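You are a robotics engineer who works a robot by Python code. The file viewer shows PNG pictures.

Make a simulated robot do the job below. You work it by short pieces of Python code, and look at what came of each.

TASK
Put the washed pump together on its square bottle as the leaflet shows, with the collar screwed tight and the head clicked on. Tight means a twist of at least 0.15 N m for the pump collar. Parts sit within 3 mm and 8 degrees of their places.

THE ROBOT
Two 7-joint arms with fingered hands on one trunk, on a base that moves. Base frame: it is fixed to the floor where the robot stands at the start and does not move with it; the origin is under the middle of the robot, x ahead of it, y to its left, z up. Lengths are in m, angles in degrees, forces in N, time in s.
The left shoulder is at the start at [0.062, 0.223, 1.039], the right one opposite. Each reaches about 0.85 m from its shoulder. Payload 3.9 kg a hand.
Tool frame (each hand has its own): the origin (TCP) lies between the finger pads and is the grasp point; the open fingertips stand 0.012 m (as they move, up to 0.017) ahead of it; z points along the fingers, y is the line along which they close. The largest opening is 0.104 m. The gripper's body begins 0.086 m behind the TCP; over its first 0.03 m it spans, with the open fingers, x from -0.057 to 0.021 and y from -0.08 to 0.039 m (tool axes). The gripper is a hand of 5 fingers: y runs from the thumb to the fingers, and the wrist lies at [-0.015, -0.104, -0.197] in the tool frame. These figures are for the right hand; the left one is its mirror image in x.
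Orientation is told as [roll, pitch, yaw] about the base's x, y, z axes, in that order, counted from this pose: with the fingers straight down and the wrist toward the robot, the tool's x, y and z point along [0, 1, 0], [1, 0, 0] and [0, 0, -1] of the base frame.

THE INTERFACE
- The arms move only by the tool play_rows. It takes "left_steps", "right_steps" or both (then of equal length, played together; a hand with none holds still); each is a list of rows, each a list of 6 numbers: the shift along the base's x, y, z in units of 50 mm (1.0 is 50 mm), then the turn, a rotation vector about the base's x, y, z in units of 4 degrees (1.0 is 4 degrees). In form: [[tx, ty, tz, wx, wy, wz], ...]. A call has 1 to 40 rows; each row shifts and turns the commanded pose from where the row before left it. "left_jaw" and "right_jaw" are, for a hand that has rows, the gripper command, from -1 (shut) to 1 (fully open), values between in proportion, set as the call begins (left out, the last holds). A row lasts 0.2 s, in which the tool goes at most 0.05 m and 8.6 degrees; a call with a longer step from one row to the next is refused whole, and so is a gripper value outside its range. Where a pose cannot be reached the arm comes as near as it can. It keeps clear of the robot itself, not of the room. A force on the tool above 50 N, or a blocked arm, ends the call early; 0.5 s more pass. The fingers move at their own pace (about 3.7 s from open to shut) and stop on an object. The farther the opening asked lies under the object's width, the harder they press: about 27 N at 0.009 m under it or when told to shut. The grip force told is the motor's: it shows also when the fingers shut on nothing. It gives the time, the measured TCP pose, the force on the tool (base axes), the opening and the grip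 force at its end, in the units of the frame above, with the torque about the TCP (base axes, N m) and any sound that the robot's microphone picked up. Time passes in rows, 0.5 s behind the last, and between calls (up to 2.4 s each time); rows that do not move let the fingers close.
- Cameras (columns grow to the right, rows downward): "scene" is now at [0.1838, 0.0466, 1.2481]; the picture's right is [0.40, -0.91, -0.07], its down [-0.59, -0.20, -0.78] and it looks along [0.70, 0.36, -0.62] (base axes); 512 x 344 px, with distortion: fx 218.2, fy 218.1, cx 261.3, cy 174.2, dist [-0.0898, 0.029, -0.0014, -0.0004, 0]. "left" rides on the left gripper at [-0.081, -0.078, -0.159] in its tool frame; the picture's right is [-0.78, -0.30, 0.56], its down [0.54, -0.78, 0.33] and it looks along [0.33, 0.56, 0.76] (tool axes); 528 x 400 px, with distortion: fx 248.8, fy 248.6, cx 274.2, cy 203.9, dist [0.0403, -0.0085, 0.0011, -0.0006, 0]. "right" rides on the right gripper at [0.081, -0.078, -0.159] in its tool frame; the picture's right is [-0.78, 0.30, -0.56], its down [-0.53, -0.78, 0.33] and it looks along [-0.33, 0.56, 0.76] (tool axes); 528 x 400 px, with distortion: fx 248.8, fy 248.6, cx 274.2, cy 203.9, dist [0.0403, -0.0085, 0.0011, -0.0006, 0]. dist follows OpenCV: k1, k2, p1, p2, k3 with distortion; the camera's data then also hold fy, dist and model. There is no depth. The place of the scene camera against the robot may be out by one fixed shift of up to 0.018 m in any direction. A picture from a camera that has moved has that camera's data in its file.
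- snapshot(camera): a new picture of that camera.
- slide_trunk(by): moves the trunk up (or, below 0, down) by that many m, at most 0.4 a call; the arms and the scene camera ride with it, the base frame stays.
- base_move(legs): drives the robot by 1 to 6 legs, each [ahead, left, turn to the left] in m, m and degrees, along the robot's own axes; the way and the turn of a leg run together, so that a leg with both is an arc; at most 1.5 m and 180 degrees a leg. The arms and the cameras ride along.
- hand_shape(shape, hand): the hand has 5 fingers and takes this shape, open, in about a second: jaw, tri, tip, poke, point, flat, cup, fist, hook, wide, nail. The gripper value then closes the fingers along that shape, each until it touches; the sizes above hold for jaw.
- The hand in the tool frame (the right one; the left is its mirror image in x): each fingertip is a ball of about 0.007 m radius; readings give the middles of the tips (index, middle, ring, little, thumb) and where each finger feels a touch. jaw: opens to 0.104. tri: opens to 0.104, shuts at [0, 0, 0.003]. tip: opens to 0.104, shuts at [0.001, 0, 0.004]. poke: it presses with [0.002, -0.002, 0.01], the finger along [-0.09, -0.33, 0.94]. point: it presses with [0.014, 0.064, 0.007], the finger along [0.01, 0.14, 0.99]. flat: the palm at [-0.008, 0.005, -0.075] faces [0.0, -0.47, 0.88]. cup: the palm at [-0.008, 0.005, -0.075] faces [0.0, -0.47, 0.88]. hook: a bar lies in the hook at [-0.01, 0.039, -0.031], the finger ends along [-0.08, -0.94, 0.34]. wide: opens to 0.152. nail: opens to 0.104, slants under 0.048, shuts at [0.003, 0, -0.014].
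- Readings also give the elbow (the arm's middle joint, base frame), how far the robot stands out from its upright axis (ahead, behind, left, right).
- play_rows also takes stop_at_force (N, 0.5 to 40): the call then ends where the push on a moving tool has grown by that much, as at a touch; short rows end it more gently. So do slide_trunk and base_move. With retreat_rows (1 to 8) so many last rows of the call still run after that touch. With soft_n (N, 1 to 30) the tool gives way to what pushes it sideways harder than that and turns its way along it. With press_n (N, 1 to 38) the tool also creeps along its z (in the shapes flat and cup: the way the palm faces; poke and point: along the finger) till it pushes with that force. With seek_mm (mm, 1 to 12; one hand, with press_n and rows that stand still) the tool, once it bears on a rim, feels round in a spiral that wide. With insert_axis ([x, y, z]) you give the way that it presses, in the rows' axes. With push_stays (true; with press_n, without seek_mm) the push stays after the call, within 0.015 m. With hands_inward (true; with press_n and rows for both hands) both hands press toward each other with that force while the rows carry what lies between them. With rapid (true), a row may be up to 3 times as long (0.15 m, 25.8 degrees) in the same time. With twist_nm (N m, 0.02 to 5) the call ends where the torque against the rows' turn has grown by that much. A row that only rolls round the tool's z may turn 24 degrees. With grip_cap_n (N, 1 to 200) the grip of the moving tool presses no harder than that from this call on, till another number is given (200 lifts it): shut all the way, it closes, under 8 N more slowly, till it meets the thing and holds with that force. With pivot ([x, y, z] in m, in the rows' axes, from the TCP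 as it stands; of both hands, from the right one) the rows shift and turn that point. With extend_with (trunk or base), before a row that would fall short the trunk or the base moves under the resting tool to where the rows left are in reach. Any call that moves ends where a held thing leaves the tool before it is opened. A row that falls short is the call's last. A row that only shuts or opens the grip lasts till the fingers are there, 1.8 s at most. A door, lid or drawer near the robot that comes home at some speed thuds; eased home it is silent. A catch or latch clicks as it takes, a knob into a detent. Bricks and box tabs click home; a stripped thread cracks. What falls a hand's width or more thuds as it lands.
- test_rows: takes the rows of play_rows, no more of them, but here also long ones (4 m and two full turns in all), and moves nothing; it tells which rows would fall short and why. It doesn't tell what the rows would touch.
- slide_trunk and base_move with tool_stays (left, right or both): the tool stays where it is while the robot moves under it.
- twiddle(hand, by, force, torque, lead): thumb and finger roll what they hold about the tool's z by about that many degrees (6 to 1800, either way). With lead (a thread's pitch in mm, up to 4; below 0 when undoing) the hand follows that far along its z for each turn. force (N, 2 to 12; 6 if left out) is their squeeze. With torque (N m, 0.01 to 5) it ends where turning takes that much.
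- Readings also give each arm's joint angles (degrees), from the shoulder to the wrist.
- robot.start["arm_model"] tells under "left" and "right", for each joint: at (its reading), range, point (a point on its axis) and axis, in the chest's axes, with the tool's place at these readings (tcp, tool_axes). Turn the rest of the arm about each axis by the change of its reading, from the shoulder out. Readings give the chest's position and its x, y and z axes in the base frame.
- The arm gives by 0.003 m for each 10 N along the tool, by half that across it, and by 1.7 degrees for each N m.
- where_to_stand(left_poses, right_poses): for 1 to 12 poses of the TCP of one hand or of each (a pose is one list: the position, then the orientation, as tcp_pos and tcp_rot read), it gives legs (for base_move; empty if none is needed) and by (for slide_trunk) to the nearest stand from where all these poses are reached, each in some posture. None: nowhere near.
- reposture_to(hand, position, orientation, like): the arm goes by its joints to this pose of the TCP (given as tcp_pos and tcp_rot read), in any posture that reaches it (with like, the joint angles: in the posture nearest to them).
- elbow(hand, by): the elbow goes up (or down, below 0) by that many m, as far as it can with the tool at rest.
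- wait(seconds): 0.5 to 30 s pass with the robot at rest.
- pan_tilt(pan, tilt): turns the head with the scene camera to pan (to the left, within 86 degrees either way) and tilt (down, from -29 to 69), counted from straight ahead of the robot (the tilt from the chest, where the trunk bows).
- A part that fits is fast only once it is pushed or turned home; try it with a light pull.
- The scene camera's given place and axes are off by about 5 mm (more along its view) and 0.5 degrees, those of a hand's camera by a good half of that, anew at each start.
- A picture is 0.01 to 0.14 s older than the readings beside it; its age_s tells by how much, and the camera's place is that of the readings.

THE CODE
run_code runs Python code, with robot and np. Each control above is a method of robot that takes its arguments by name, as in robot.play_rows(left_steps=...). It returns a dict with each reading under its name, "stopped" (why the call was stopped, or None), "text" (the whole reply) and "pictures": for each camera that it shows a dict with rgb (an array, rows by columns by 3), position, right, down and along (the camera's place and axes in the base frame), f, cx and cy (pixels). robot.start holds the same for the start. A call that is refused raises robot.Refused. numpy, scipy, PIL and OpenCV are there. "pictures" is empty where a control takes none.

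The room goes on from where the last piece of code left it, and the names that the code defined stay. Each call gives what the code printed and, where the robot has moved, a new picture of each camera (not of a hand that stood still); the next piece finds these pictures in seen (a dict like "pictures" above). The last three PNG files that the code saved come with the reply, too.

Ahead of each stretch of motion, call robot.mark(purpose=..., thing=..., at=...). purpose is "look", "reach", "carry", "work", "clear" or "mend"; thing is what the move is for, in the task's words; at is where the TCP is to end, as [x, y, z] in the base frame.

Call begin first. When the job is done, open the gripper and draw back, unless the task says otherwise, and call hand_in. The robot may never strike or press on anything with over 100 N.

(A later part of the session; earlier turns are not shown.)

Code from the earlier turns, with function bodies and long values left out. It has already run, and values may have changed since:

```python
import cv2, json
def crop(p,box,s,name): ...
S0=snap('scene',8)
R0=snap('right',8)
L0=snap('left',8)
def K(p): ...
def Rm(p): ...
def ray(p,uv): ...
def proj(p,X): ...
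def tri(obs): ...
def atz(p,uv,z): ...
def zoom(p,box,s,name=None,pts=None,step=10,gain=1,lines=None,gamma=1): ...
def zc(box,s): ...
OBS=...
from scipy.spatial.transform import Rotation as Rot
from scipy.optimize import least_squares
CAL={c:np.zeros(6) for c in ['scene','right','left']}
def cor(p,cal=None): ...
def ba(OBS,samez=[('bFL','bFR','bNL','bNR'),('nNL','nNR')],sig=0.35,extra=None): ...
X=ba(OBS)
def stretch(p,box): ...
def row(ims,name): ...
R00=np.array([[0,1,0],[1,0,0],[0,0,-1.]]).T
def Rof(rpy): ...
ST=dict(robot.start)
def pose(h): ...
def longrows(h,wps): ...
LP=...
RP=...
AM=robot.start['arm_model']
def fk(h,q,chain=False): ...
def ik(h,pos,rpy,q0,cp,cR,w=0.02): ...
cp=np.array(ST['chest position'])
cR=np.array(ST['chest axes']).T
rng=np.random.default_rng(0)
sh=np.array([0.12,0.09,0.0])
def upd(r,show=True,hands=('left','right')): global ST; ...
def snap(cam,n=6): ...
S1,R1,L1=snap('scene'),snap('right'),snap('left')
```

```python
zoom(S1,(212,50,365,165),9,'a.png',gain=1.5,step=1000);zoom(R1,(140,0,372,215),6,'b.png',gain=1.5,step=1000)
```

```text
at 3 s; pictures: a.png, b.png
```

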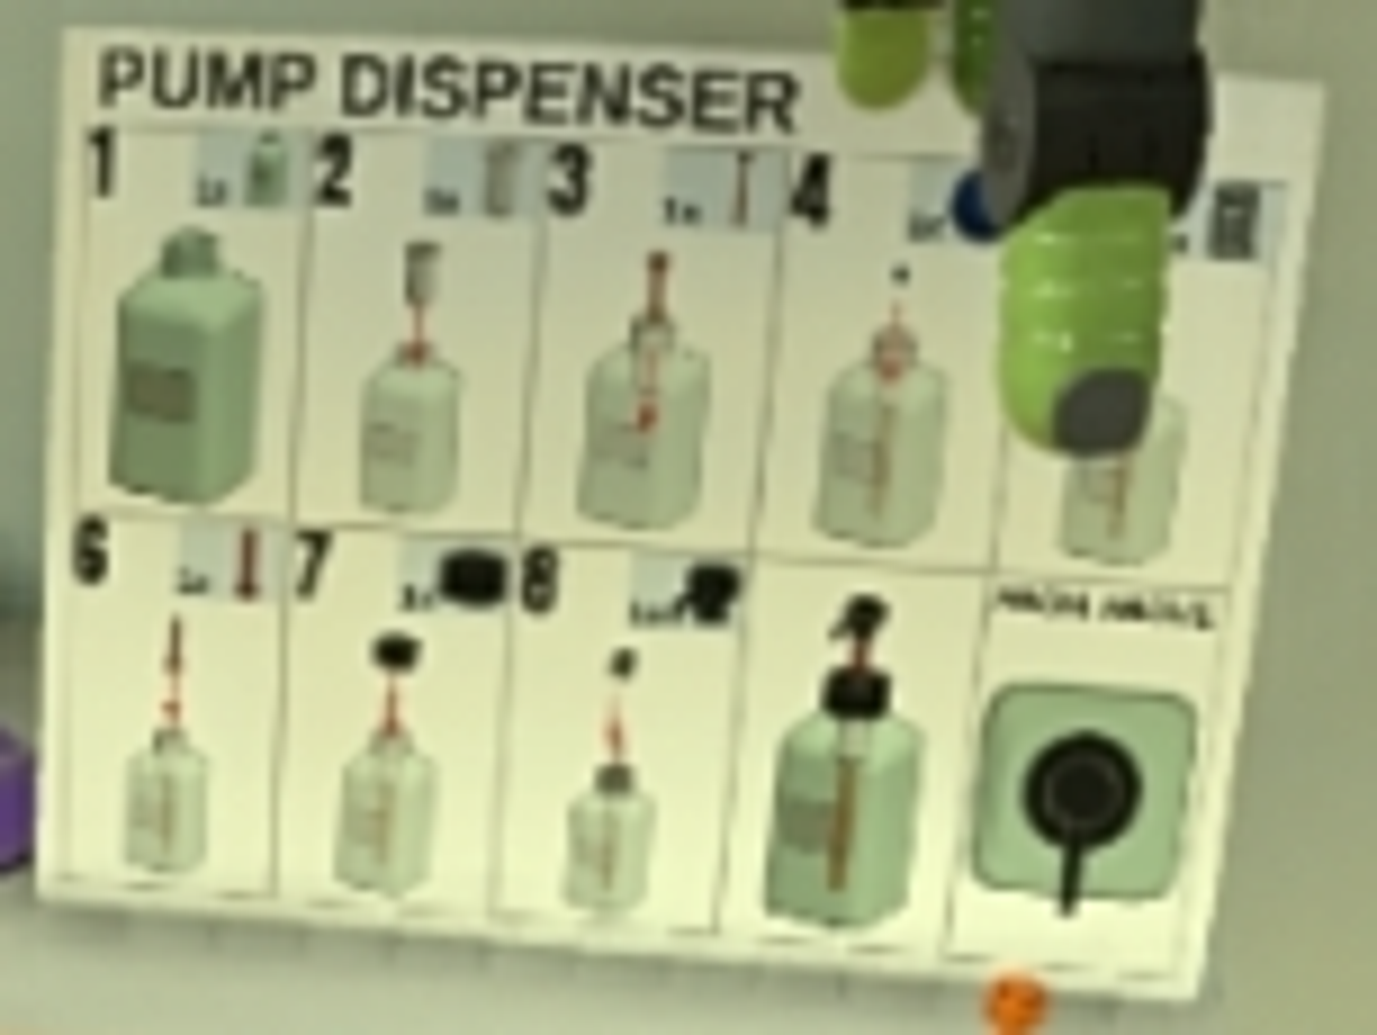

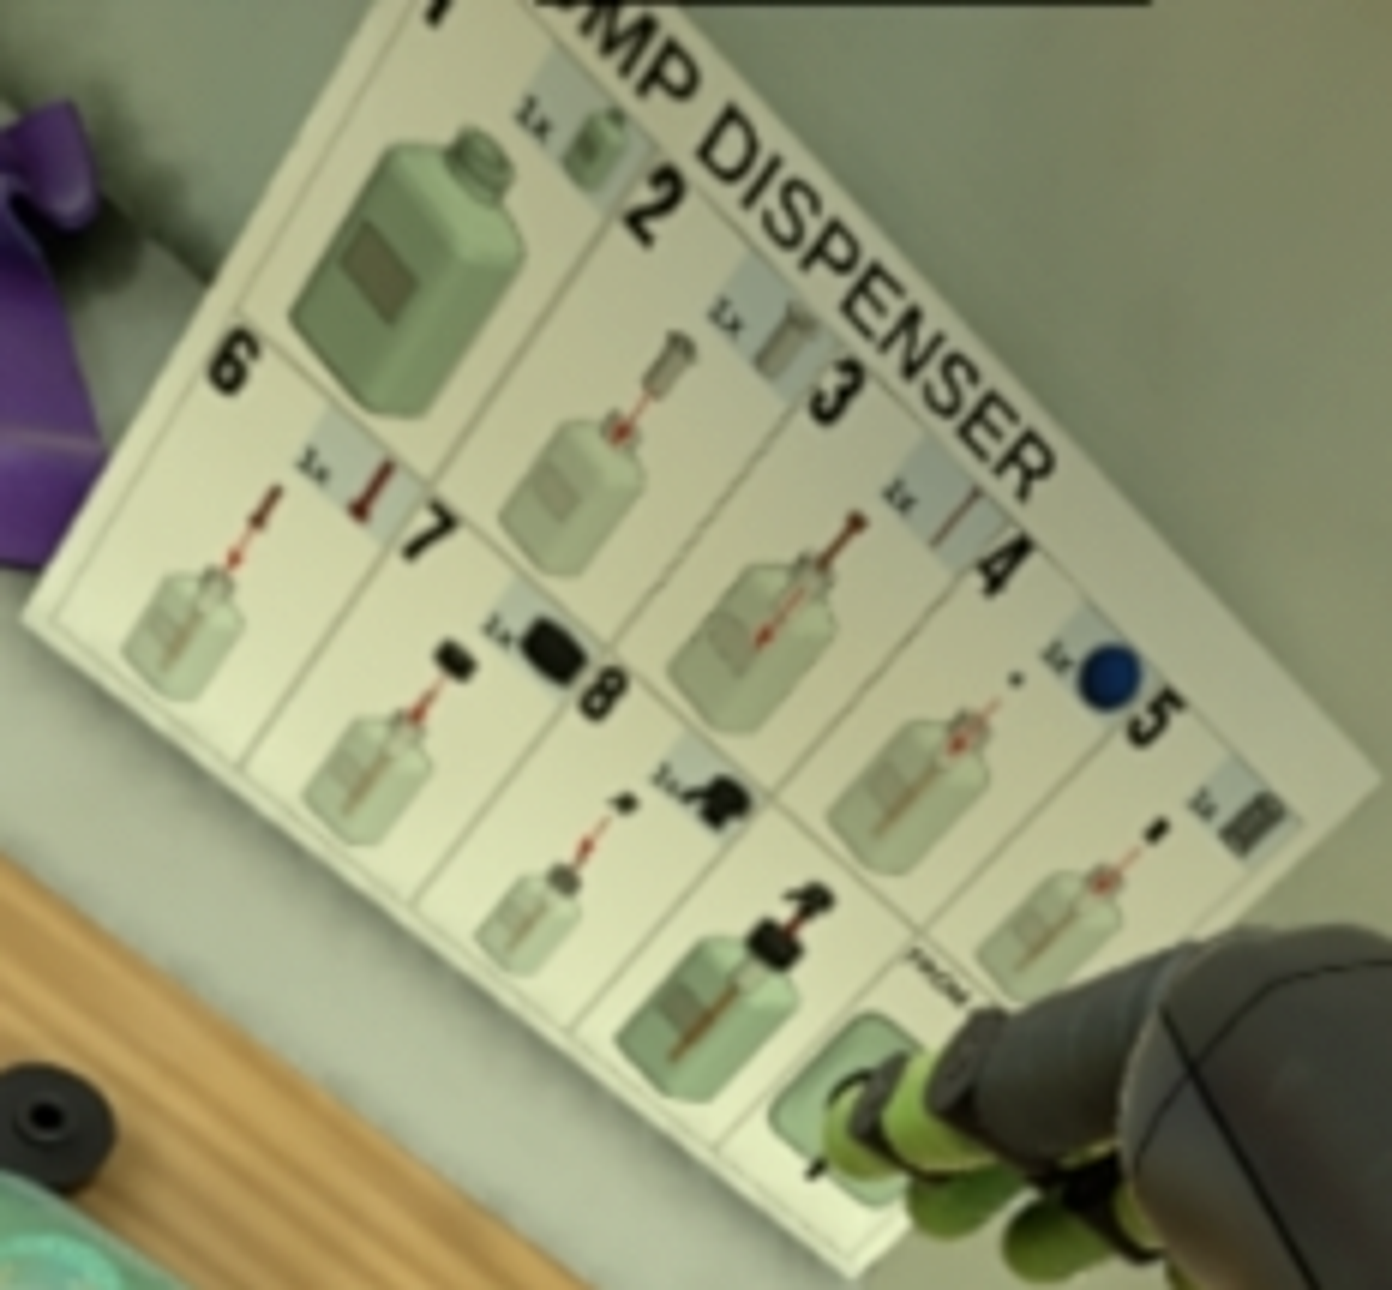

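```python
s=zc((155,150),7.5);r=zc((0,95),5);l=zc((325,95),6.5)
def add(d):
    for k,v in d.items(): OBS.setdefault(k,[]).extend(v)
add({'housing':[(S1,s(253.5,406)),(R1,r(186,469)),(L1,l(503,822))],
'piston':[(S1,s(405,117)),(R1,r(551,216)),(L1,l(286,414))],
'ball':[(S1,s(1030,647)),(R1,r(823,973))],
'tube':[(S1,s(1276,78)),(R1,r(1272,646))],
'head':[(S1,s(1057,325)),(R1,r(1015,707))],
'nozzle':[(S1,s(1050,441)),(R1,r(950,797))],
'springtop':[(S1,s(1171,510)),(R1,r(1000,898))],
'bFL':[(S1,s(322,103)),(R1,r(497,88)),(L1,l(72,463))],
'bFR':[(S1,s(1335,203))],
'bNL':[(S1,s(22,673)),(L1,l(445,1214))],
'bNR':[(S1,s(1414,866)),(R1,r(1003,1225))],
'nNL':[(S1,s(535,590)),(R1,r(418,763)),(L1,l(1026,803))],
'nNR':[(S1,s(880,627)),(R1,r(708,912))],
'lab_tl':[(S1,s(620,452))],'lab_br':[(S1,s(783,533))],
'leafBL':[(R1,r(714,38)),(L1,l(62,253))],
'collar':[(R1,r(738,455)),(L1,l(686,335))],
})
OBS.pop('dot')
X=ba(OBS)
print('neck',tri([(cor(S0),(308.3,156)),(cor(R0),(134.5,119)),(cor(L0),(375.5,116.5)),(cor(R1),r(735,608)),(cor(S1),s(718,158))]))
robot.mark(purpose='reach',thing='pump housing',at=[0.592,0.279,1.03])
upd(robot.reposture_to(hand='left',position=[0.592,0.279,1.03],orientation=[0,0,-30],like=[115,55,-72,115,85,-78,38]))
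L2=snap('left');S2=snap('scene')
```

```text
scene [-0.9949  0.4456 -6.5582] [ 0.051  -0.0842 -1.0249] sd [2.2 2.8 1.6]
right [0.5469 1.4941 0.1393] [ 0.028   0.4325 -0.2163] sd [1.8 1.9 2. ]
left [ 3.0356 -1.396  -0.5856] [-0.4556  0.0853 -0.4159] sd [2.4 1.8 1.8]
housing [0.595  0.2774 0.8683] [1.5 1.8 2.7] [(0.2, -0.1), (0.1, 0.4), (-0.3, 0.5), (-0.2, -0.1), (-0.1, -0.1), (0.1, -0.2)]
piston [0.7249 0.2626 0.8704] [1.8 1.8 3. ] [(0.0, 0.1), (-0.1, 0.4), (0.1, 0.6), (0.0, -0.5), (-0.1, -0.6), (0.1, -0.5)]
ball [0.5474 0.0486 0.8403] [1.5 1.6 2.8] [(-0.0, -0.2), (0.4, -0.0), (-0.0, 0.1), (-0.1, 0.2), (-0.0, 0.1)]
tube [ 0.706  -0.0262  0.9197] [1.9 1.8 3. ] [(-0.1, -0.1), (0.4, 0.1), (0.1, 0.2), (0.2, -0.2), (-0.3, -0.1)]
head [0.6603 0.0369 0.849 ] [1.8 1.7 3. ] [(-0.1, -0.0), (0.2, -0.2), (0.2, -0.0), (0.1, 0.3), (-0.2, -0.1)]
nozzle [0.6202 0.0402 0.8411] [1.7 1.7 3. ] [(-0.0, -0.3), (0.1, 0.1), (0.2, 0.3), (-0.0, -0.0), (0.0, -0.1)]
springtop [0.5946 0.0054 0.8428] [1.6 1.7 2.9] [(0.0, -0.1), (0.4, -0.2), (-0.1, 0.1), (-0.0, 0.2), (-0.1, 0.2)]
bFL [0.7893 0.3219 0.8161] [2.1 2.  2.7] [(0.2, 0.4), (-0.2, -0.1), (-0.0, -0.1), (0.0, 0.2), (-0.2, -0.3), (0.5, -0.6)]
bFR [ 0.7599 -0.0766  0.8162] [2.2 1.8 2.7] [(-0.3, 0.1), (0.3, -0.1), (0.1, -0.0), (-0.1, 0.0)]
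bNL [0.5303 0.3404 0.8161] [1.7 2.  2.7] [(-0.1, -0.2), (-0.5, 1.4), (0.1, 0.1), (0.3, -0.7)]
bNR [ 0.5007 -0.0561  0.8162] [1.5 1.7 2.7] [(0.1, 0.1), (0.8, 1.5), (-0.2, -0.1), (-0.8, -0.3)]
nNL [0.5555 0.1877 0.8404] [1.5 1.7 2.6] [(0.2, -0.3), (-0.2, 0.0), (-1.1, 0.1), (0.5, 0.5), (-0.1, -0.5), (0.5, -0.2)]
nNR [0.55   0.0917 0.8405] [1.5 1.6 2.6] [(0.1, 0.0), (1.8, 0.4), (-0.4, -0.1), (-0.7, 0.6), (-0.1, -0.0)]
lab_tl [0.5647 0.1619 0.8979] [1.7 1.7 3. ] [(0.2, 0.0), (0.0, 0.1), (0.0, 0.1), (-0.3, -0.3)]
lab_br [0.5599 0.1176 0.8705] [1.9 1.7 3.3] [(0.1, -0.4), (-0.1, 0.3), (-0.4, -0.1), (0.2, 0.3)]
leafBL [0.8819 0.2883 0.8025] [2.9 2.  4. ] [(-0.3, -0.0), (-0.1, 0.5), (0.2, 0.2), (-0.1, -0.8)]
collar [0.6969 0.1722 0.8397] [1.9 1.7 3.5] [(0.0, -0.1), (0.0, 0.1)]
neck (array([0.599 , 0.1375, 0.9692]), [array([-0.1, -0.7]), array([0.5, 1.1]), array([-1.4, -0.9]), array([0.3, 0.5]), array([-0.5,  1.3])])
t: 8.0
left_tcp_pos: [0.5921, 0.2787, 1.0303]
left_tcp_rot: [-0.4, 0.0, -29.8]
left_wrist_force: [-0.2, -0.8, 0.7]
left_moment: [0.02, -0.02, 0.01]
left_opening: 0.1037
left_grasp_force: 0.0
left_shape: jaw
left_fingertips: [[-0.0064, 0.0581, 0.0025], [0.0107, 0.0596, 0.0032], [0.0282, 0.0601, 0.0004], [0.0435, 0.0573, -0.0182], [0.0002, -0.0595, 0.0019]]
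left_joint angles: [113.6, 56.6, -68.4, 113.8, 92.0, -84.0, 30.2]
left_elbow: [0.3689, 0.5774, 1.0906]
right_tcp_pos: [0.5555, 0.0489, 1.1656]
right_tcp_rot: [-0.2, 0.1, 0.2]
right_wrist_force: [-0.4, 0.3, -0.6]
right_moment: [-0.03, 0.04, 0.03]
right_opening: 0.1036
right_grasp_force: 0.0
right_shape: jaw
right_fingertips: [[0.0056, 0.0572, 0.0027], [-0.0108, 0.0592, 0.0043], [-0.0281, 0.0593, -0.0001], [-0.0428, 0.0572, -0.0192], [-0.0005, -0.0593, 0.0018]]
right_joint angles: [148.9, 23.8, -86.8, 95.7, -78.8, 96.7, -107.3]
right_elbow: [0.3907, -0.2461, 1.2657]
trunk travel left (down, up): [-0.165, 0.227]
robot x, y, heading: [0.1197, 0.0883, 0.0]
stands out: [0.553, 0.427, 0.561, 0.398]
chest position: [0.146, 0.0899, 1.0451]
chest axes: [[0.9828, 0.0018, -0.1844], [-0.002, 1.0, -0.0009], [0.1844, 0.0013, 0.9828]]
head pan, tilt: [3.0, 32.9]
at 8 s; pictures: scene, left
```

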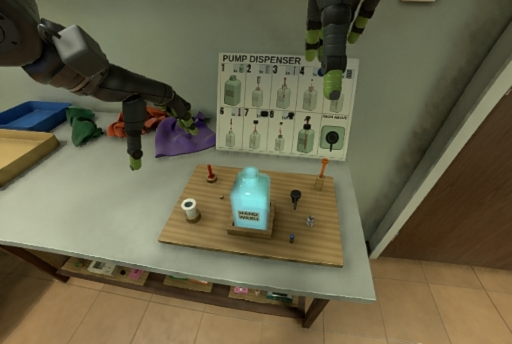

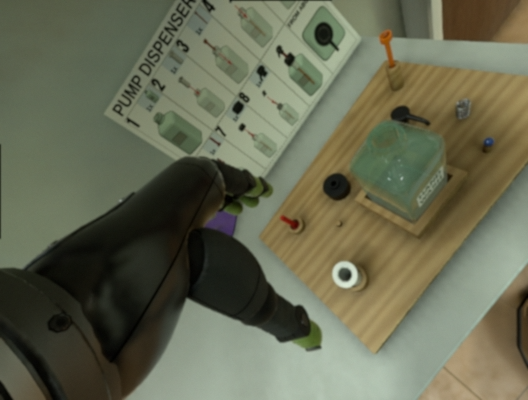

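```python
from scipy.spatial.transform import Slerp
def jaw(w): return float(np.clip(w/0.104*2-1,-1,1))
def path(h,wps,v=0.035,w=7.0,nmin=2,blend=0.03,start=None):
    # smooth rows through waypoints (corners rounded, eased at both ends)
    p0,R0_=start or pose(h)
    Ps=[p0]+[np.array(a[0],float) for a in wps];Rs=[R0_]+[Rof(a[1]) if not isinstance(a[1],Rot) else a[1] for a in wps]
    c=[max(np.linalg.norm(Ps[i+1]-Ps[i])/v,np.degrees((Rs[i+1]*Rs[i].inv()).magnitude())/w,1e-3) for i in range(len(wps))]
    T=np.concatenate([[0],np.cumsum(c)]);sl=Slerp(T,Rot.concatenate(Rs));Ps=np.array(Ps)
    lin=lambda t:np.array([np.interp(t,T,Ps[:,k]) for k in range(3)])
    def pos(t):
        for i in range(1,len(T)-1):
            b=min(blend/v,c[i-1]/2,c[i]/2)
            if abs(t-T[i])<b:
                u=(t-T[i]+b)/(2*b);return (1-u)**2*lin(T[i]-b)+2*u*(1-u)*Ps[i]+u*u*lin(T[i]+b)
        return lin(t)
    n=max(nmin,int(np.ceil(T[-1]+2)))
    wt=np.array([min(1,(i+1)/3,(n-i)/3) for i in range(n)]);ts=np.clip(np.cumsum(wt)/wt.sum()*T[-1],0,T[-1])
    rows=[];p,R=p0,R0_
    for t in ts:
        q,R2=pos(t),sl(t);rows.append([float(a) for a in list((q-p)/.05)+list((R2*R.inv()).as_rotvec(degrees=True)/4)]);p,R=q,R2
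    return rows
def brief(r,h):
    skip=('trunk','robot x','stands','chest','head pan')
    o='right' if h=='left' else 'left'
    print(' | '.join(x for x in r['text'].split('\n') if not x.startswith(skip) and (h=='both' or not x.startswith(o+'_')) and 'elbow' not in x),'| stopped:',r['stopped'])
def play(h,rows,op=None,**kw):
    a={h+'_steps':rows}
    if op is not None:a[h+'_jaw']=jaw(op)
    r=upd(robot.play_rows(**a,**kw),False);brief(r,h);return r
def go(h,wps,op=None,v=0.035,w=7.0,nmin=2,blend=.03,**kw): return play(h,path(h,wps,v,w,nmin,blend),op,**kw)
Z=[0.]*6
robot.mark(purpose='reach',thing='pump housing',at=[0.595,0.277,0.868])
brief(upd(robot.hand_shape(shape='tri',hand='left'),False),'left')
go('left',[([.595,.2774,.905],[0,0,-30])],op=0.052,nmin=9)
L3=snap('left');S3=snap('scene');R3=snap('right')
zoom(L2,(255,20,528,360),4,'a.png')
zoom(S3,(90,110,270,250),7,'b.png')
```

```text
t: 8.9 | left_tcp_pos: [0.592, 0.2787, 1.0302] | left_tcp_rot: [-0.4, 0.0, -29.8] | left_wrist_force: [-0.3, 0.6, 0.7] | left_moment: [0.03, 0.01, -0.03] | left_opening: 0.1023 | left_grasp_force: 0.1 | left_shape: tri | left_fingertips: [[-0.0082, 0.0572, 0.0037], [0.009, 0.0594, 0.0037], [0.0252, -0.0073, -0.0522], [0.0359, -0.0088, -0.0535], [0.0002, -0.0595, 0.0019]] | left_joint angles: [113.6, 56.6, -68.4, 113.9, 92.0, -84.0, 30.2] | stopped: None
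t: 11.1 | left_tcp_pos: [0.5946, 0.2789, 0.9044] | left_tcp_rot: [0.2, 0.0, -30.3] | left_wrist_force: [0.0, -0.5, -0.4] | left_moment: [-0.02, 0.02, 0.01] | left_opening: 0.0521 | left_grasp_force: 0.0 | left_shape: tri | left_fingertips: [[-0.0093, 0.033, 0.0039], [0.0087, 0.0327, 0.0036], [0.0255, -0.0072, -0.0552], [0.0359, -0.0079, -0.0624], [0.0003, -0.0342, 0.0032]] | left_joint angles: [99.2, 62.2, -75.4, 123.4, 77.3, -70.0, 32.8] | left joints allow a turn about the tool's z of: [200.0, -140.0] | stopped: None
at 11 s; pictures: scene, left, a.png, b.png
```

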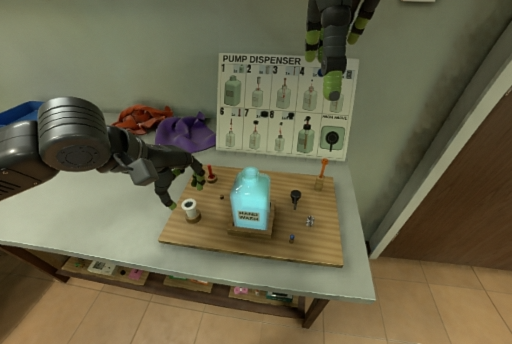

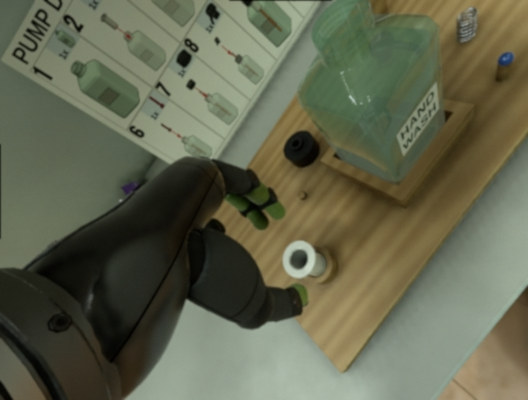

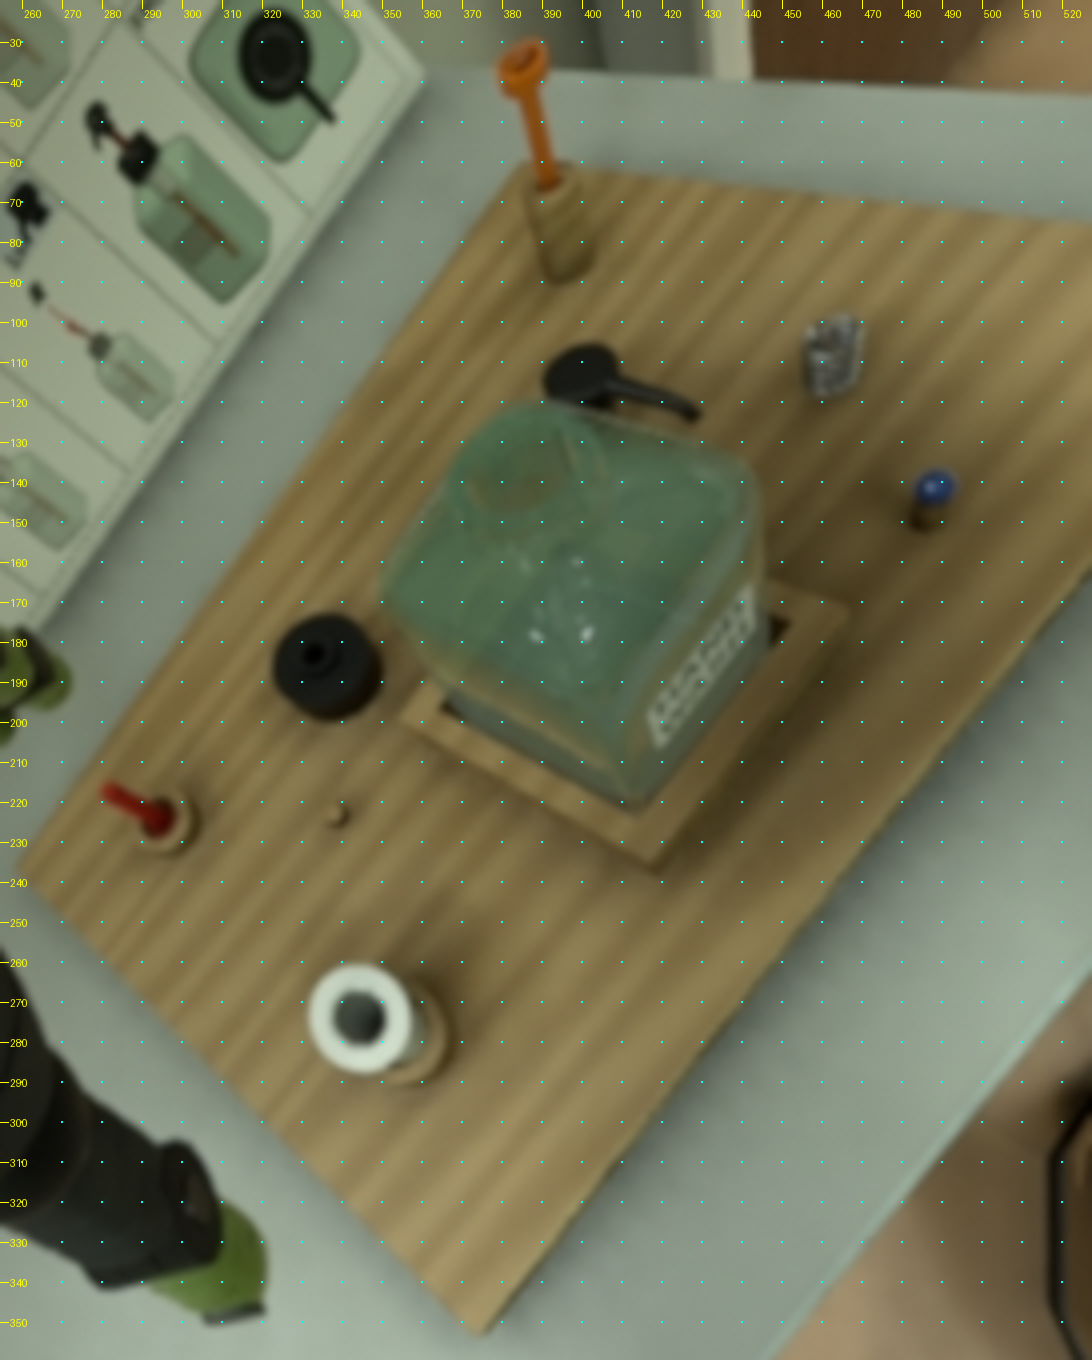

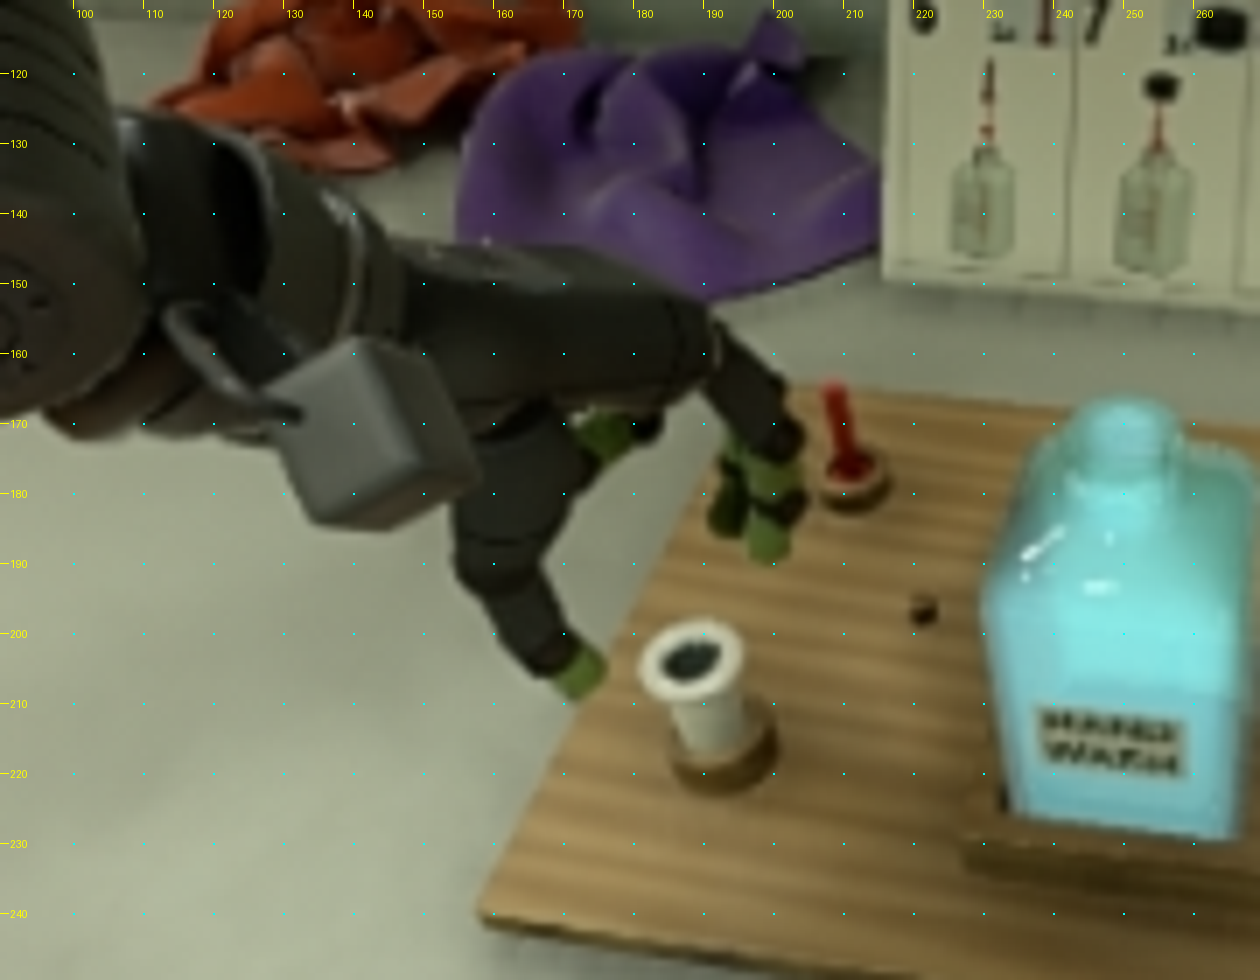

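```python
def tool(st,h):
    return np.array(st[h+'_tcp_pos']),Rof(st[h+'_tcp_rot']).as_matrix()@R00
def tips(p,h):
    t,R=tool(p['st'],h);return t+np.array(p['st'][h+'_fingertips'])@R.T
zoom(L3,(215,120,375,380),5,'a.png',pts=proj(cor(L3),tips(L3,'left')))
zoom(L3,(280,0,528,210),6,'b.png')
row([zoom(S3,(150,160,230,230),8,pts=proj(cor(S3),tips(S3,'left'))),zoom(S2,(120,100,210,180),8,pts=proj(cor(S2),tips(S2,'left')))],'c.png')
```

```text
at 11 s; pictures: a.png, b.png, c.png
```

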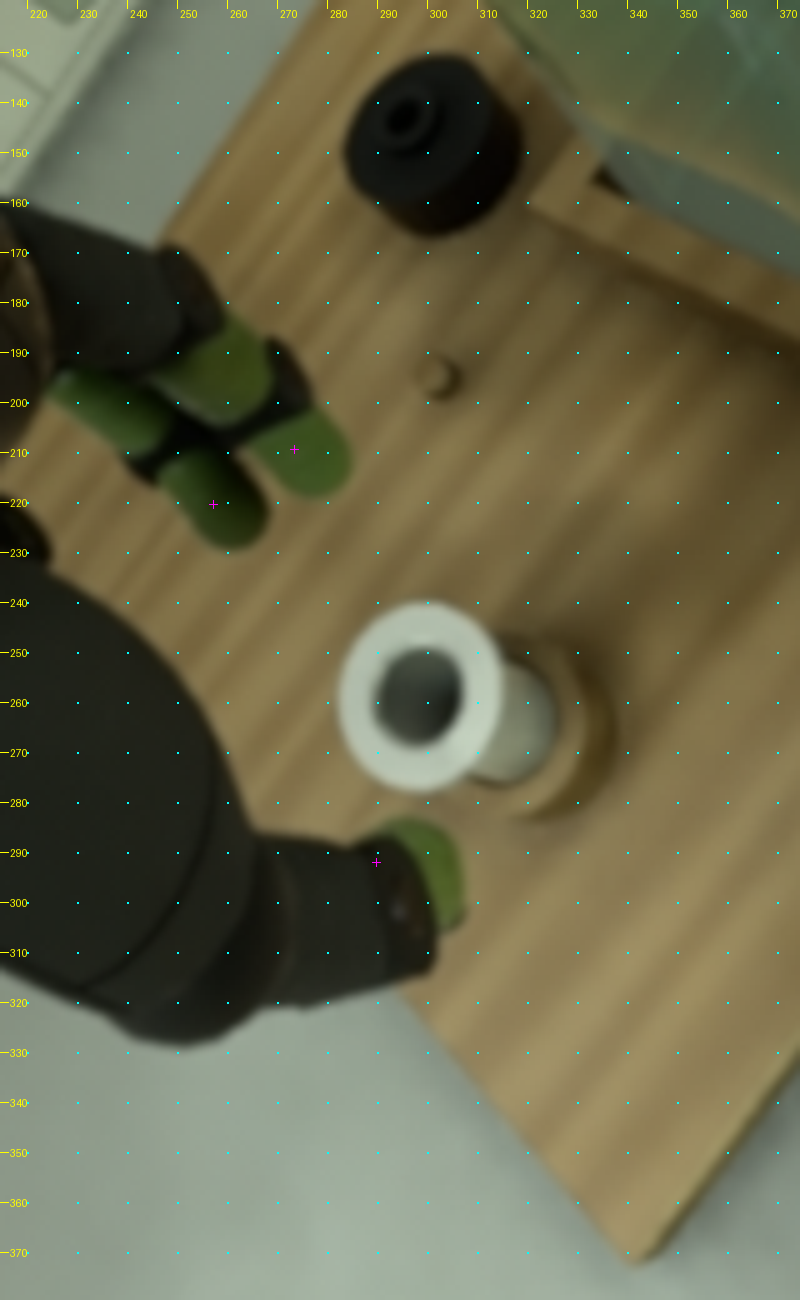

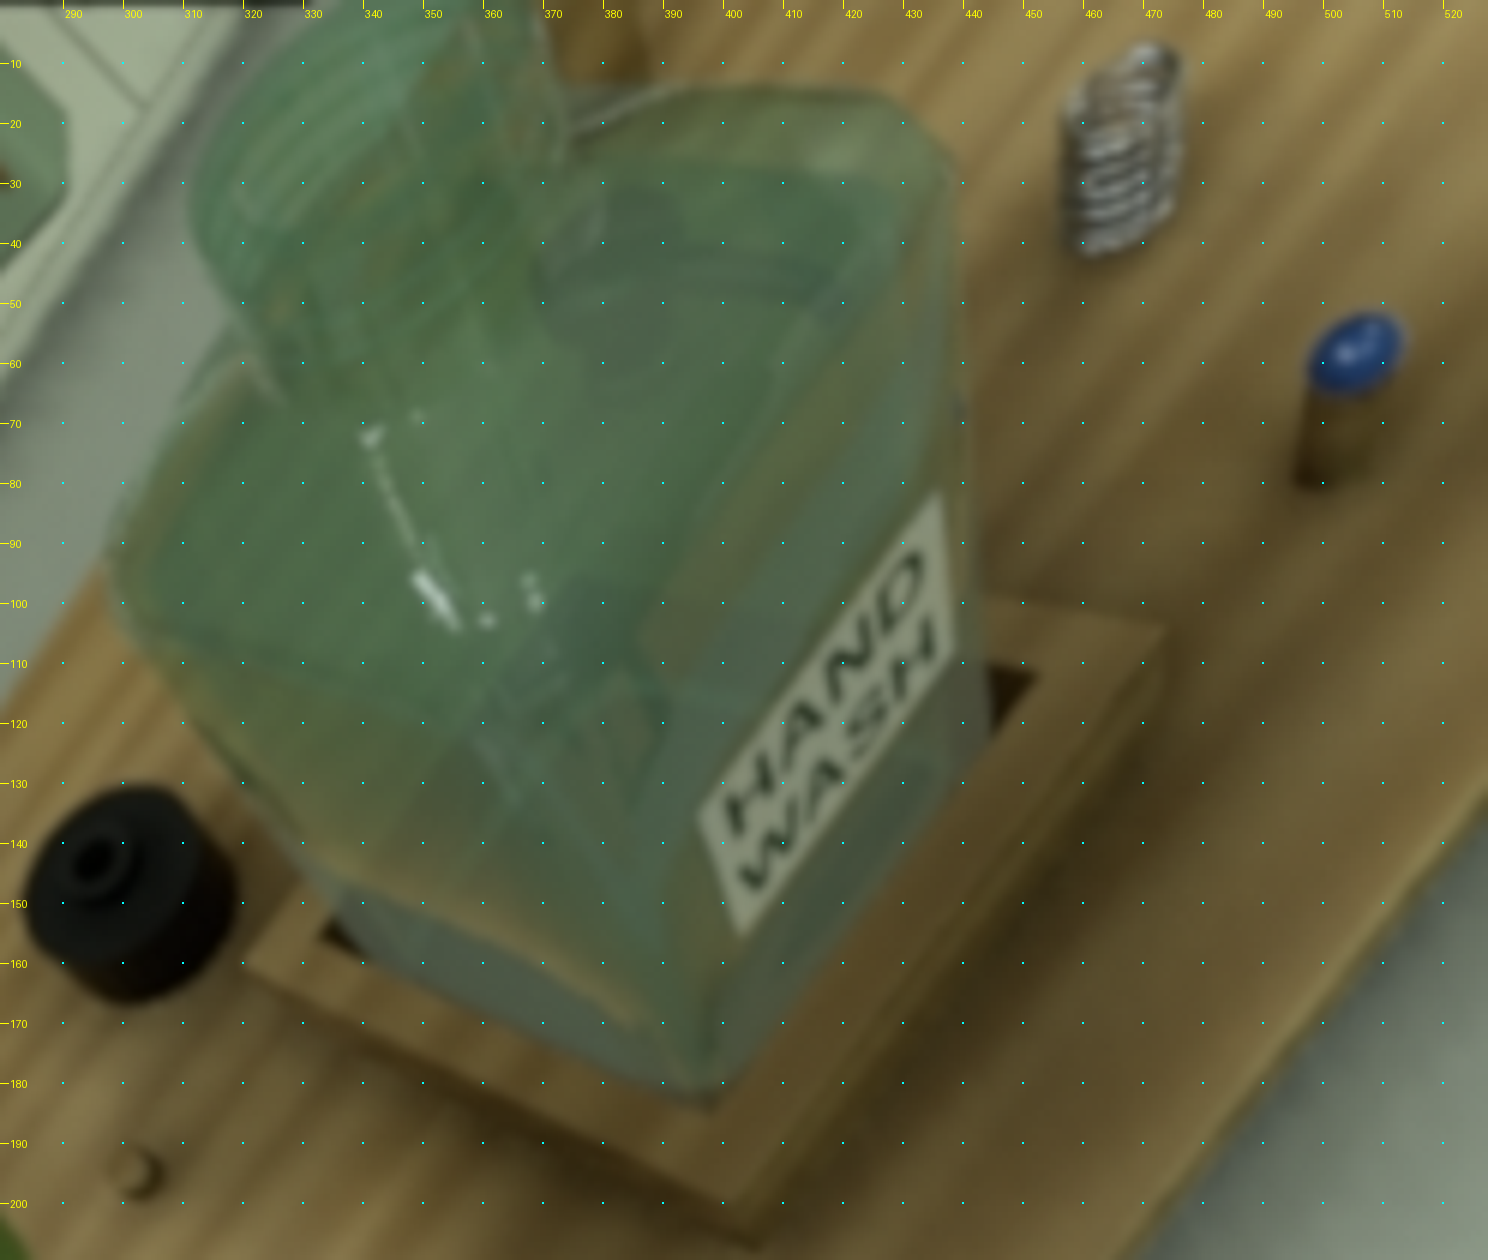

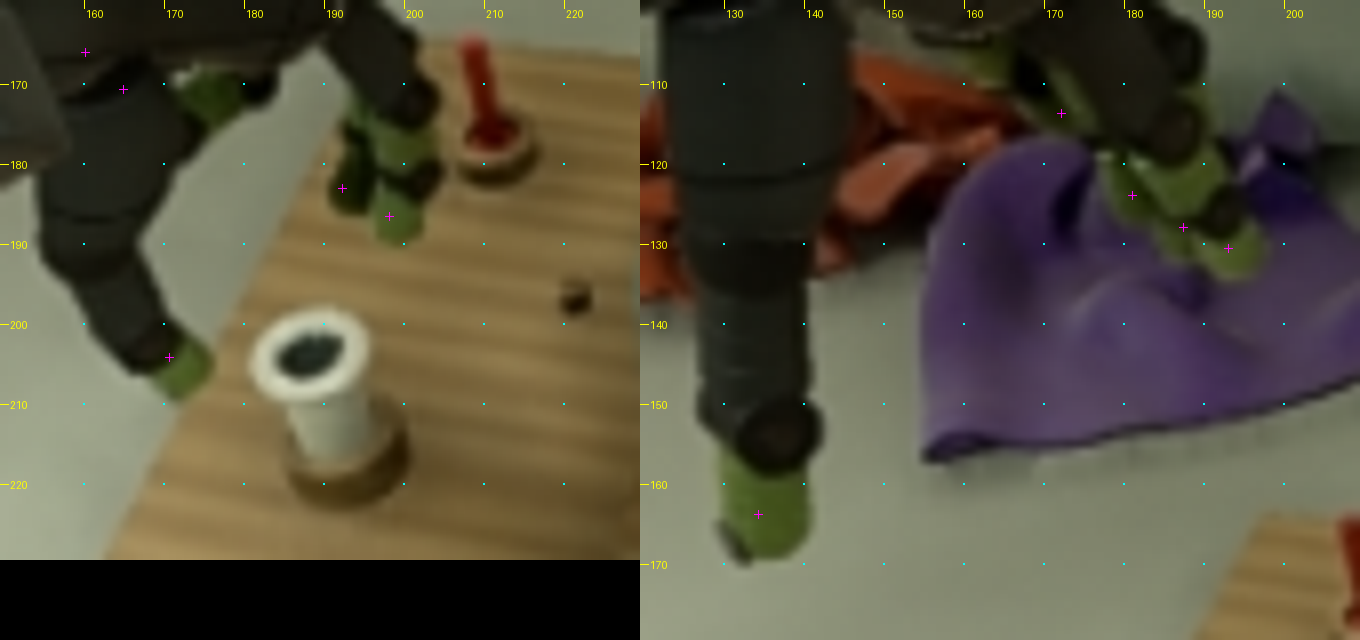

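```python
a=zc((215,120),5);b=zc((280,0),6);l=zc((255,20),4)
add({'housing':[(L3,a(420,696)),(L2,l(360,1018))],'collar':[(L3,a(404,116)),(L2,l(314,654))],'ball':[(L3,b(1357,354)),(L2,l(934,487))],
'lab_tl':[(L3,b(695,817)),(L2,l(645,719))],'lab_br':[(L3,b(954,655)),(L2,l(758,621))],
'nNR':[(L3,b(1168,626)),(L2,l(850,608))],'piston':[(L2,l(108,791))],'tube':[(L2,l(523,58))],
'bNL':[(L3,a(636,1266)),(L2,l(480,1337))],'bFL':[(L2,l(14,869))],
'lab_bl':[(L3,b(740,937)),(L2,l(659,750)),(S1,zc((155,150),7.5)(628,515)),(S0,zc((225,145),8)(543,400))],
'lab_tr':[(L3,b(939,487)),(L2,l(752,583)),(S1,zc((155,150),7.5)(783,469)),(S0,zc((225,145),8)(682,363))],
'nFL':[(L3,b(240,961)),(L2,l(398,716)),(L1,zc((325,95),6.5)(764,482))],
'springtop':[(L3,b(1121,85))]})
FIX=[(L3,tips(L3,'left')[0],a(314,461),1.2),(L3,tips(L3,'left')[1],a(232,513),1.2),
 (S3,tips(S3,'left')[0],(199.2,186.9),.5),(S3,tips(S3,'left')[1],(193.4,183.4),.5),(S2,tips(S2,'left')[0],(193.9,131),.5),(S2,tips(S2,'left')[4],(135.2,164),.8),
 (S1,tips(S1,'right')[0],zc((212,50),9)(880,68),.6),(S1,tips(S1,'right')[4],zc((212,50),9)(1073,380),1.2)]
def fproj(R,t,p,Xw):
    c=(Xw-t)@R;x=c[:,0]/c[:,2];y=c[:,1]/c[:,2];r2=x*x+y*y;k1,k2,p1,p2,k3=p['dist'];g=1+k1*r2+k2*r2*r2
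    return np.stack([p['f']*(x*g+2*p1*x*y+p2*(r2+2*x*x))+p['cx'],p['fy']*(y*g+p1*(r2+2*y*y)+2*p2*x*y)+p['cy']],1)
SIG={'nNL':.9,'nNR':.8,'nFL':.5,'springtop':.7,'nozzle':.5,'bNL':.5,'bNR':.6,'bFL':.5,'bFR':.5,'housing':.2,'ball':.25,'collar':.25,'tube':.45,'piston':.4}
def ba(show=None,samez=[('bFL','bFR','bNL','bNR'),('nNL','nNR','nFL'),('lab_tl','lab_tr'),('lab_bl','lab_br')]):
    names=[n for n in OBS if len(OBS[n])>1];X0=np.array([tri([(cor(p),uv) for p,uv in OBS[n]])[0] for n in names])
    cams=['scene','right','left'];pics={}
    for j,n in enumerate(names):
        for p,uv in OBS[n]: pics.setdefault(id(p),[p,[],[]])[1].append((j,*uv,SIG.get(n,.35)))
    for p,x,uv,sg in FIX: pics.setdefault(id(p),[p,[],[]])[2].append((*x,*uv,sg))
    pl=[(p,Rm(p),np.array(o).reshape(-1,4),np.array(f).reshape(-1,6)) for p,o,f in pics.values()]
    pri=np.array([.011]*3+[np.radians(.5)]*3+([.0025,.0025,.0035]+[np.radians(.3)]*3)*2+([.0004]*3+[np.radians(.06)]*3)*len(pl));N=len(pri)
    def f(x):
        Xs=x[N:].reshape(-1,3);res=[x[:N]/pri]
        for i,(p,R,o,fx) in enumerate(pl):
            k=cams.index(p['cam']);c=x[6*k:6*k+6]+x[18+6*i:24+6*i]
            t=p['position']+R@c[:3];R2=R@cv2.Rodrigues(c[3:])[0]
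            if len(o):res.append(((fproj(R2,t,p,Xs[o[:,0].astype(int)])-o[:,1:3])/o[:,3:]).ravel())
            if len(fx):res.append(((fproj(R2,t,p,fx[:,:3])-fx[:,3:5])/fx[:,5:]).ravel())
        for g in samez:
            z=np.array([Xs[names.index(n),2] for n in g]);res.append((z-z.mean())/.0003)
        return np.concatenate(res)
    o=least_squares(f,np.concatenate([CAL[c] for c in cams]+[np.zeros(N-18),X0.ravel()]),loss='soft_l1',f_scale=1.5,x_scale=.001,max_nfev=40)
    sd=np.sqrt(np.diag(np.linalg.inv(o.jac.T@o.jac)))
    for i,c in enumerate(cams):
        CAL[c]=o.x[6*i:6*i+6];print(c,(CAL[c][:3]*1000).round(1),np.degrees(CAL[c][3:]).round(2),'sd',(sd[6*i:6*i+3]*1000).round(1))
    X=dict(zip(names,o.x[N:].reshape(-1,3)))
    for j,n in enumerate(names):
        if show is None or n in show: print(n,X[n],(sd[N+3*j:N+3+3*j]*1000).round(1),[(p['cam'][0],*np.round(proj(cor(p),X[n])[0]-uv,1).tolist()) for p,uv in OBS[n]])
    print('fix',[(p['cam'][0],*np.round(proj(cor(p),x)[0]-uv,1).tolist()) for p,x,uv,sg in FIX])
    return X
X=ba()
def circ(c,r,n=48,ax=None):
    t=np.linspace(0,2*np.pi,n+1);P_=np.stack([np.cos(t),np.sin(t),0*t],1)*r
    if ax is not None: P_=Rot.align_vectors([ax],[[0,0,1]])[0].apply(P_)
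    return np.array(c)+P_
def look(p,c,half,size=480,circs=(),pts=None,**kw):
    q=cor(p);u,v=proj(q,c)[0];d=np.linalg.norm(np.array(c)-q['position']);hp=int(half/d*p['f']*1.2)
    box=(int(u)-hp,int(v)-hp,int(u)+hp,int(v)+hp);sc=size/(2*hp);print(p['cam'],'box',box[:2],'s',round(sc,3))
    return zoom(p,box,sc,lines=[proj(q,circ(*cc)) for cc in circs],pts=None if pts is None else proj(q,pts),**kw)
H=X['housing'];zb=X['bNL'][2]
cs=[(H,.016),(H,.008),([H[0],H[1],zb+.015],.0105)]
row([look(p,H-[0,0,.02],.04,circs=cs) for p in (L3,S3,R1)],'a.png')
NK=np.array([.598,.138,.969]);cs=[(NK,.016),(NK,.012)]
row([look(p,NK,.03,size=380,circs=cs) for p in (L3,L2,S3,R1)],'b.png')
```

```text
scene [-0.7  2.  -5.6] [ 0.23 -0.37 -0.59] sd [1.3 1.4 1. ]
right [0.2 0.5 1.3] [ 0.01  0.14 -0.03] sd [1.4 1.3 1.3]
left [-0.  -2.5  0.6] [-0.56  0.11  0.  ] sd [0.9 1.  1.3]
housing [0.596  0.2806 0.8678] [1.1 0.6 1.4] [('s', 0.4, -0.3), ('r', 0.1, 0.4), ('l', -0.3, 0.8), ('s', -0.2, 0.1), ('r', -0.0, -0.3), ('l', 0.2, -0.2), ('l', -0.1, -0.9), ('l', 0.2, 0.5)]
piston [0.7253 0.2652 0.8707] [1.6 0.8 1.9] [('s', 0.2, -0.1), ('r', -0.1, 0.3), ('l', -0.1, 0.8), ('s', 0.0, -0.2), ('r', 0.0, -0.7), ('l', 0.2, -0.6), ('l', 0.4, 0.3)]
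ball [0.5482 0.0517 0.8376] [1.  0.6 1.4] [('s', 0.2, -0.4), ('r', 0.3, 0.1), ('l', -0.5, 0.5), ('s', -0.2, 0.4), ('r', -0.1, -0.1), ('l', -0.2, -0.3), ('l', 0.6, 0.3)]
tube [ 0.7067 -0.0239  0.9171] [1.6 1.  1.6] [('s', 0.0, -0.5), ('r', 0.3, 0.3), ('l', -0.4, 0.9), ('s', 0.0, -0.1), ('r', -0.3, -0.0), ('l', -0.0, 0.3)]
head [0.6614 0.0398 0.8461] [1.6 0.8 2. ] [('s', 0.1, -0.3), ('r', 0.1, -0.1), ('l', -0.3, 0.5), ('s', -0.0, 0.5), ('r', -0.3, -0.2)]
nozzle [0.6212 0.0431 0.8381] [1.6 0.8 2.4] [('s', 0.2, -0.5), ('r', 0.0, 0.2), ('l', -0.3, 0.8), ('s', -0.1, 0.2), ('r', -0.0, -0.3)]
springtop [0.5961 0.0082 0.8397] [1.3 1.  1.7] [('s', 0.3, -0.5), ('r', 0.4, -0.3), ('l', -0.9, 0.3), ('s', -0.1, 0.1), ('r', 0.1, -0.3), ('l', 0.7, 0.1)]
bFL [0.7904 0.3251 0.8154] [1.9 1.  1.9] [('s', 0.4, 0.4), ('r', -0.2, -0.0), ('l', -0.3, 0.3), ('s', 0.1, 0.7), ('r', -0.1, -0.5), ('l', 0.2, -0.5), ('l', 0.2, 0.1)]
bFR [ 0.7579 -0.0727  0.8154] [2.1 1.4 1.9] [('s', -0.1, -0.4), ('r', -0.1, 0.1), ('l', -0.4, 0.5), ('s', -0.2, 0.2)]
bNL [0.5317 0.3449 0.8155] [1.1 0.9 1.8] [('s', -0.0, -0.4), ('l', -0.7, 1.8), ('s', -0.1, 0.4), ('l', -0.1, -0.7), ('l', 0.2, -1.0), ('l', 0.2, 0.2)]
bNR [ 0.5006 -0.0522  0.8154] [1.3 1.1 1.9] [('s', 0.3, -0.8), ('r', 0.5, 1.5), ('s', -0.2, -0.2), ('r', -1.0, -0.2)]
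nNL [0.5558 0.1908 0.8401] [1.2 0.8 1.7] [('s', 0.4, -0.6), ('r', -0.4, 0.1), ('l', -1.0, 0.3), ('s', 0.4, 0.6), ('r', -0.1, -0.5), ('l', 0.8, -0.4)]
nNR [0.5492 0.0955 0.8402] [1.1 0.9 1.7] [('s', -0.1, -0.4), ('r', 1.0, 0.6), ('l', -0.5, 0.6), ('s', -1.1, 0.9), ('r', -0.8, 0.4), ('l', -0.4, -0.7), ('l', 0.1, -0.1)]
lab_tl [0.5653 0.1649 0.8972] [1.  0.6 1.3] [('s', 0.2, -0.3), ('r', -0.2, 0.1), ('l', 0.0, 0.5), ('s', -0.5, -0.2), ('l', -0.0, -0.4), ('l', 0.3, -0.5)]
lab_br [0.5615 0.1206 0.8669] [1.  0.6 1.4] [('s', 0.2, -0.3), ('r', -0.0, 0.6), ('l', -0.6, 0.5), ('s', 0.1, 0.6), ('l', 0.0, -1.0), ('l', -0.5, 1.9)]
leafBL [0.8811 0.2906 0.8032] [3.  1.3 3. ] [('r', -0.3, 0.1), ('l', -0.3, 0.7), ('r', 0.3, 0.4), ('l', -0.1, -0.7)]
collar [0.6961 0.1751 0.8421] [1.4 0.7 1.7] [('r', -0.0, -0.2), ('l', 0.3, -0.4), ('l', 0.0, -0.4), ('l', 0.1, 0.2)]
lab_bl [0.5653 0.1644 0.8668] [1.  0.6 1.4] [('l', -0.0, -0.5), ('l', 0.1, 0.3), ('s', -0.2, 0.4), ('s', 0.3, -0.5)]
lab_tr [0.5613 0.1209 0.8974] [1.  0.6 1.3] [('l', 0.1, -0.4), ('l', -0.1, -0.0), ('s', -0.2, 0.2), ('s', 0.2, 0.1)]
nFL [0.6525 0.1836 0.8402] [1.4 0.8 1.7] [('l', 0.3, -0.2), ('l', -0.0, 0.6), ('l', 0.4, -1.7)]
fix [('l', -0.4, -1.3), ('l', -0.3, -0.6), ('s', -0.0, 0.0), ('s', -0.1, 0.2), ('s', -0.2, -0.1), ('s', -0.1, 0.5), ('s', 0.3, 0.3), ('s', -0.1, 0.8)]
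left box (260, 213) s 5.0
scene box (170, 189) s 12.0
right box (15, 170) s 10.435
left box (292, -38) s 3.878
left box (354, 102) s 5.758
scene box (231, 153) s 10.0
right box (124, 195) s 8.261
at 11 s; pictures: a.png, b.png
```

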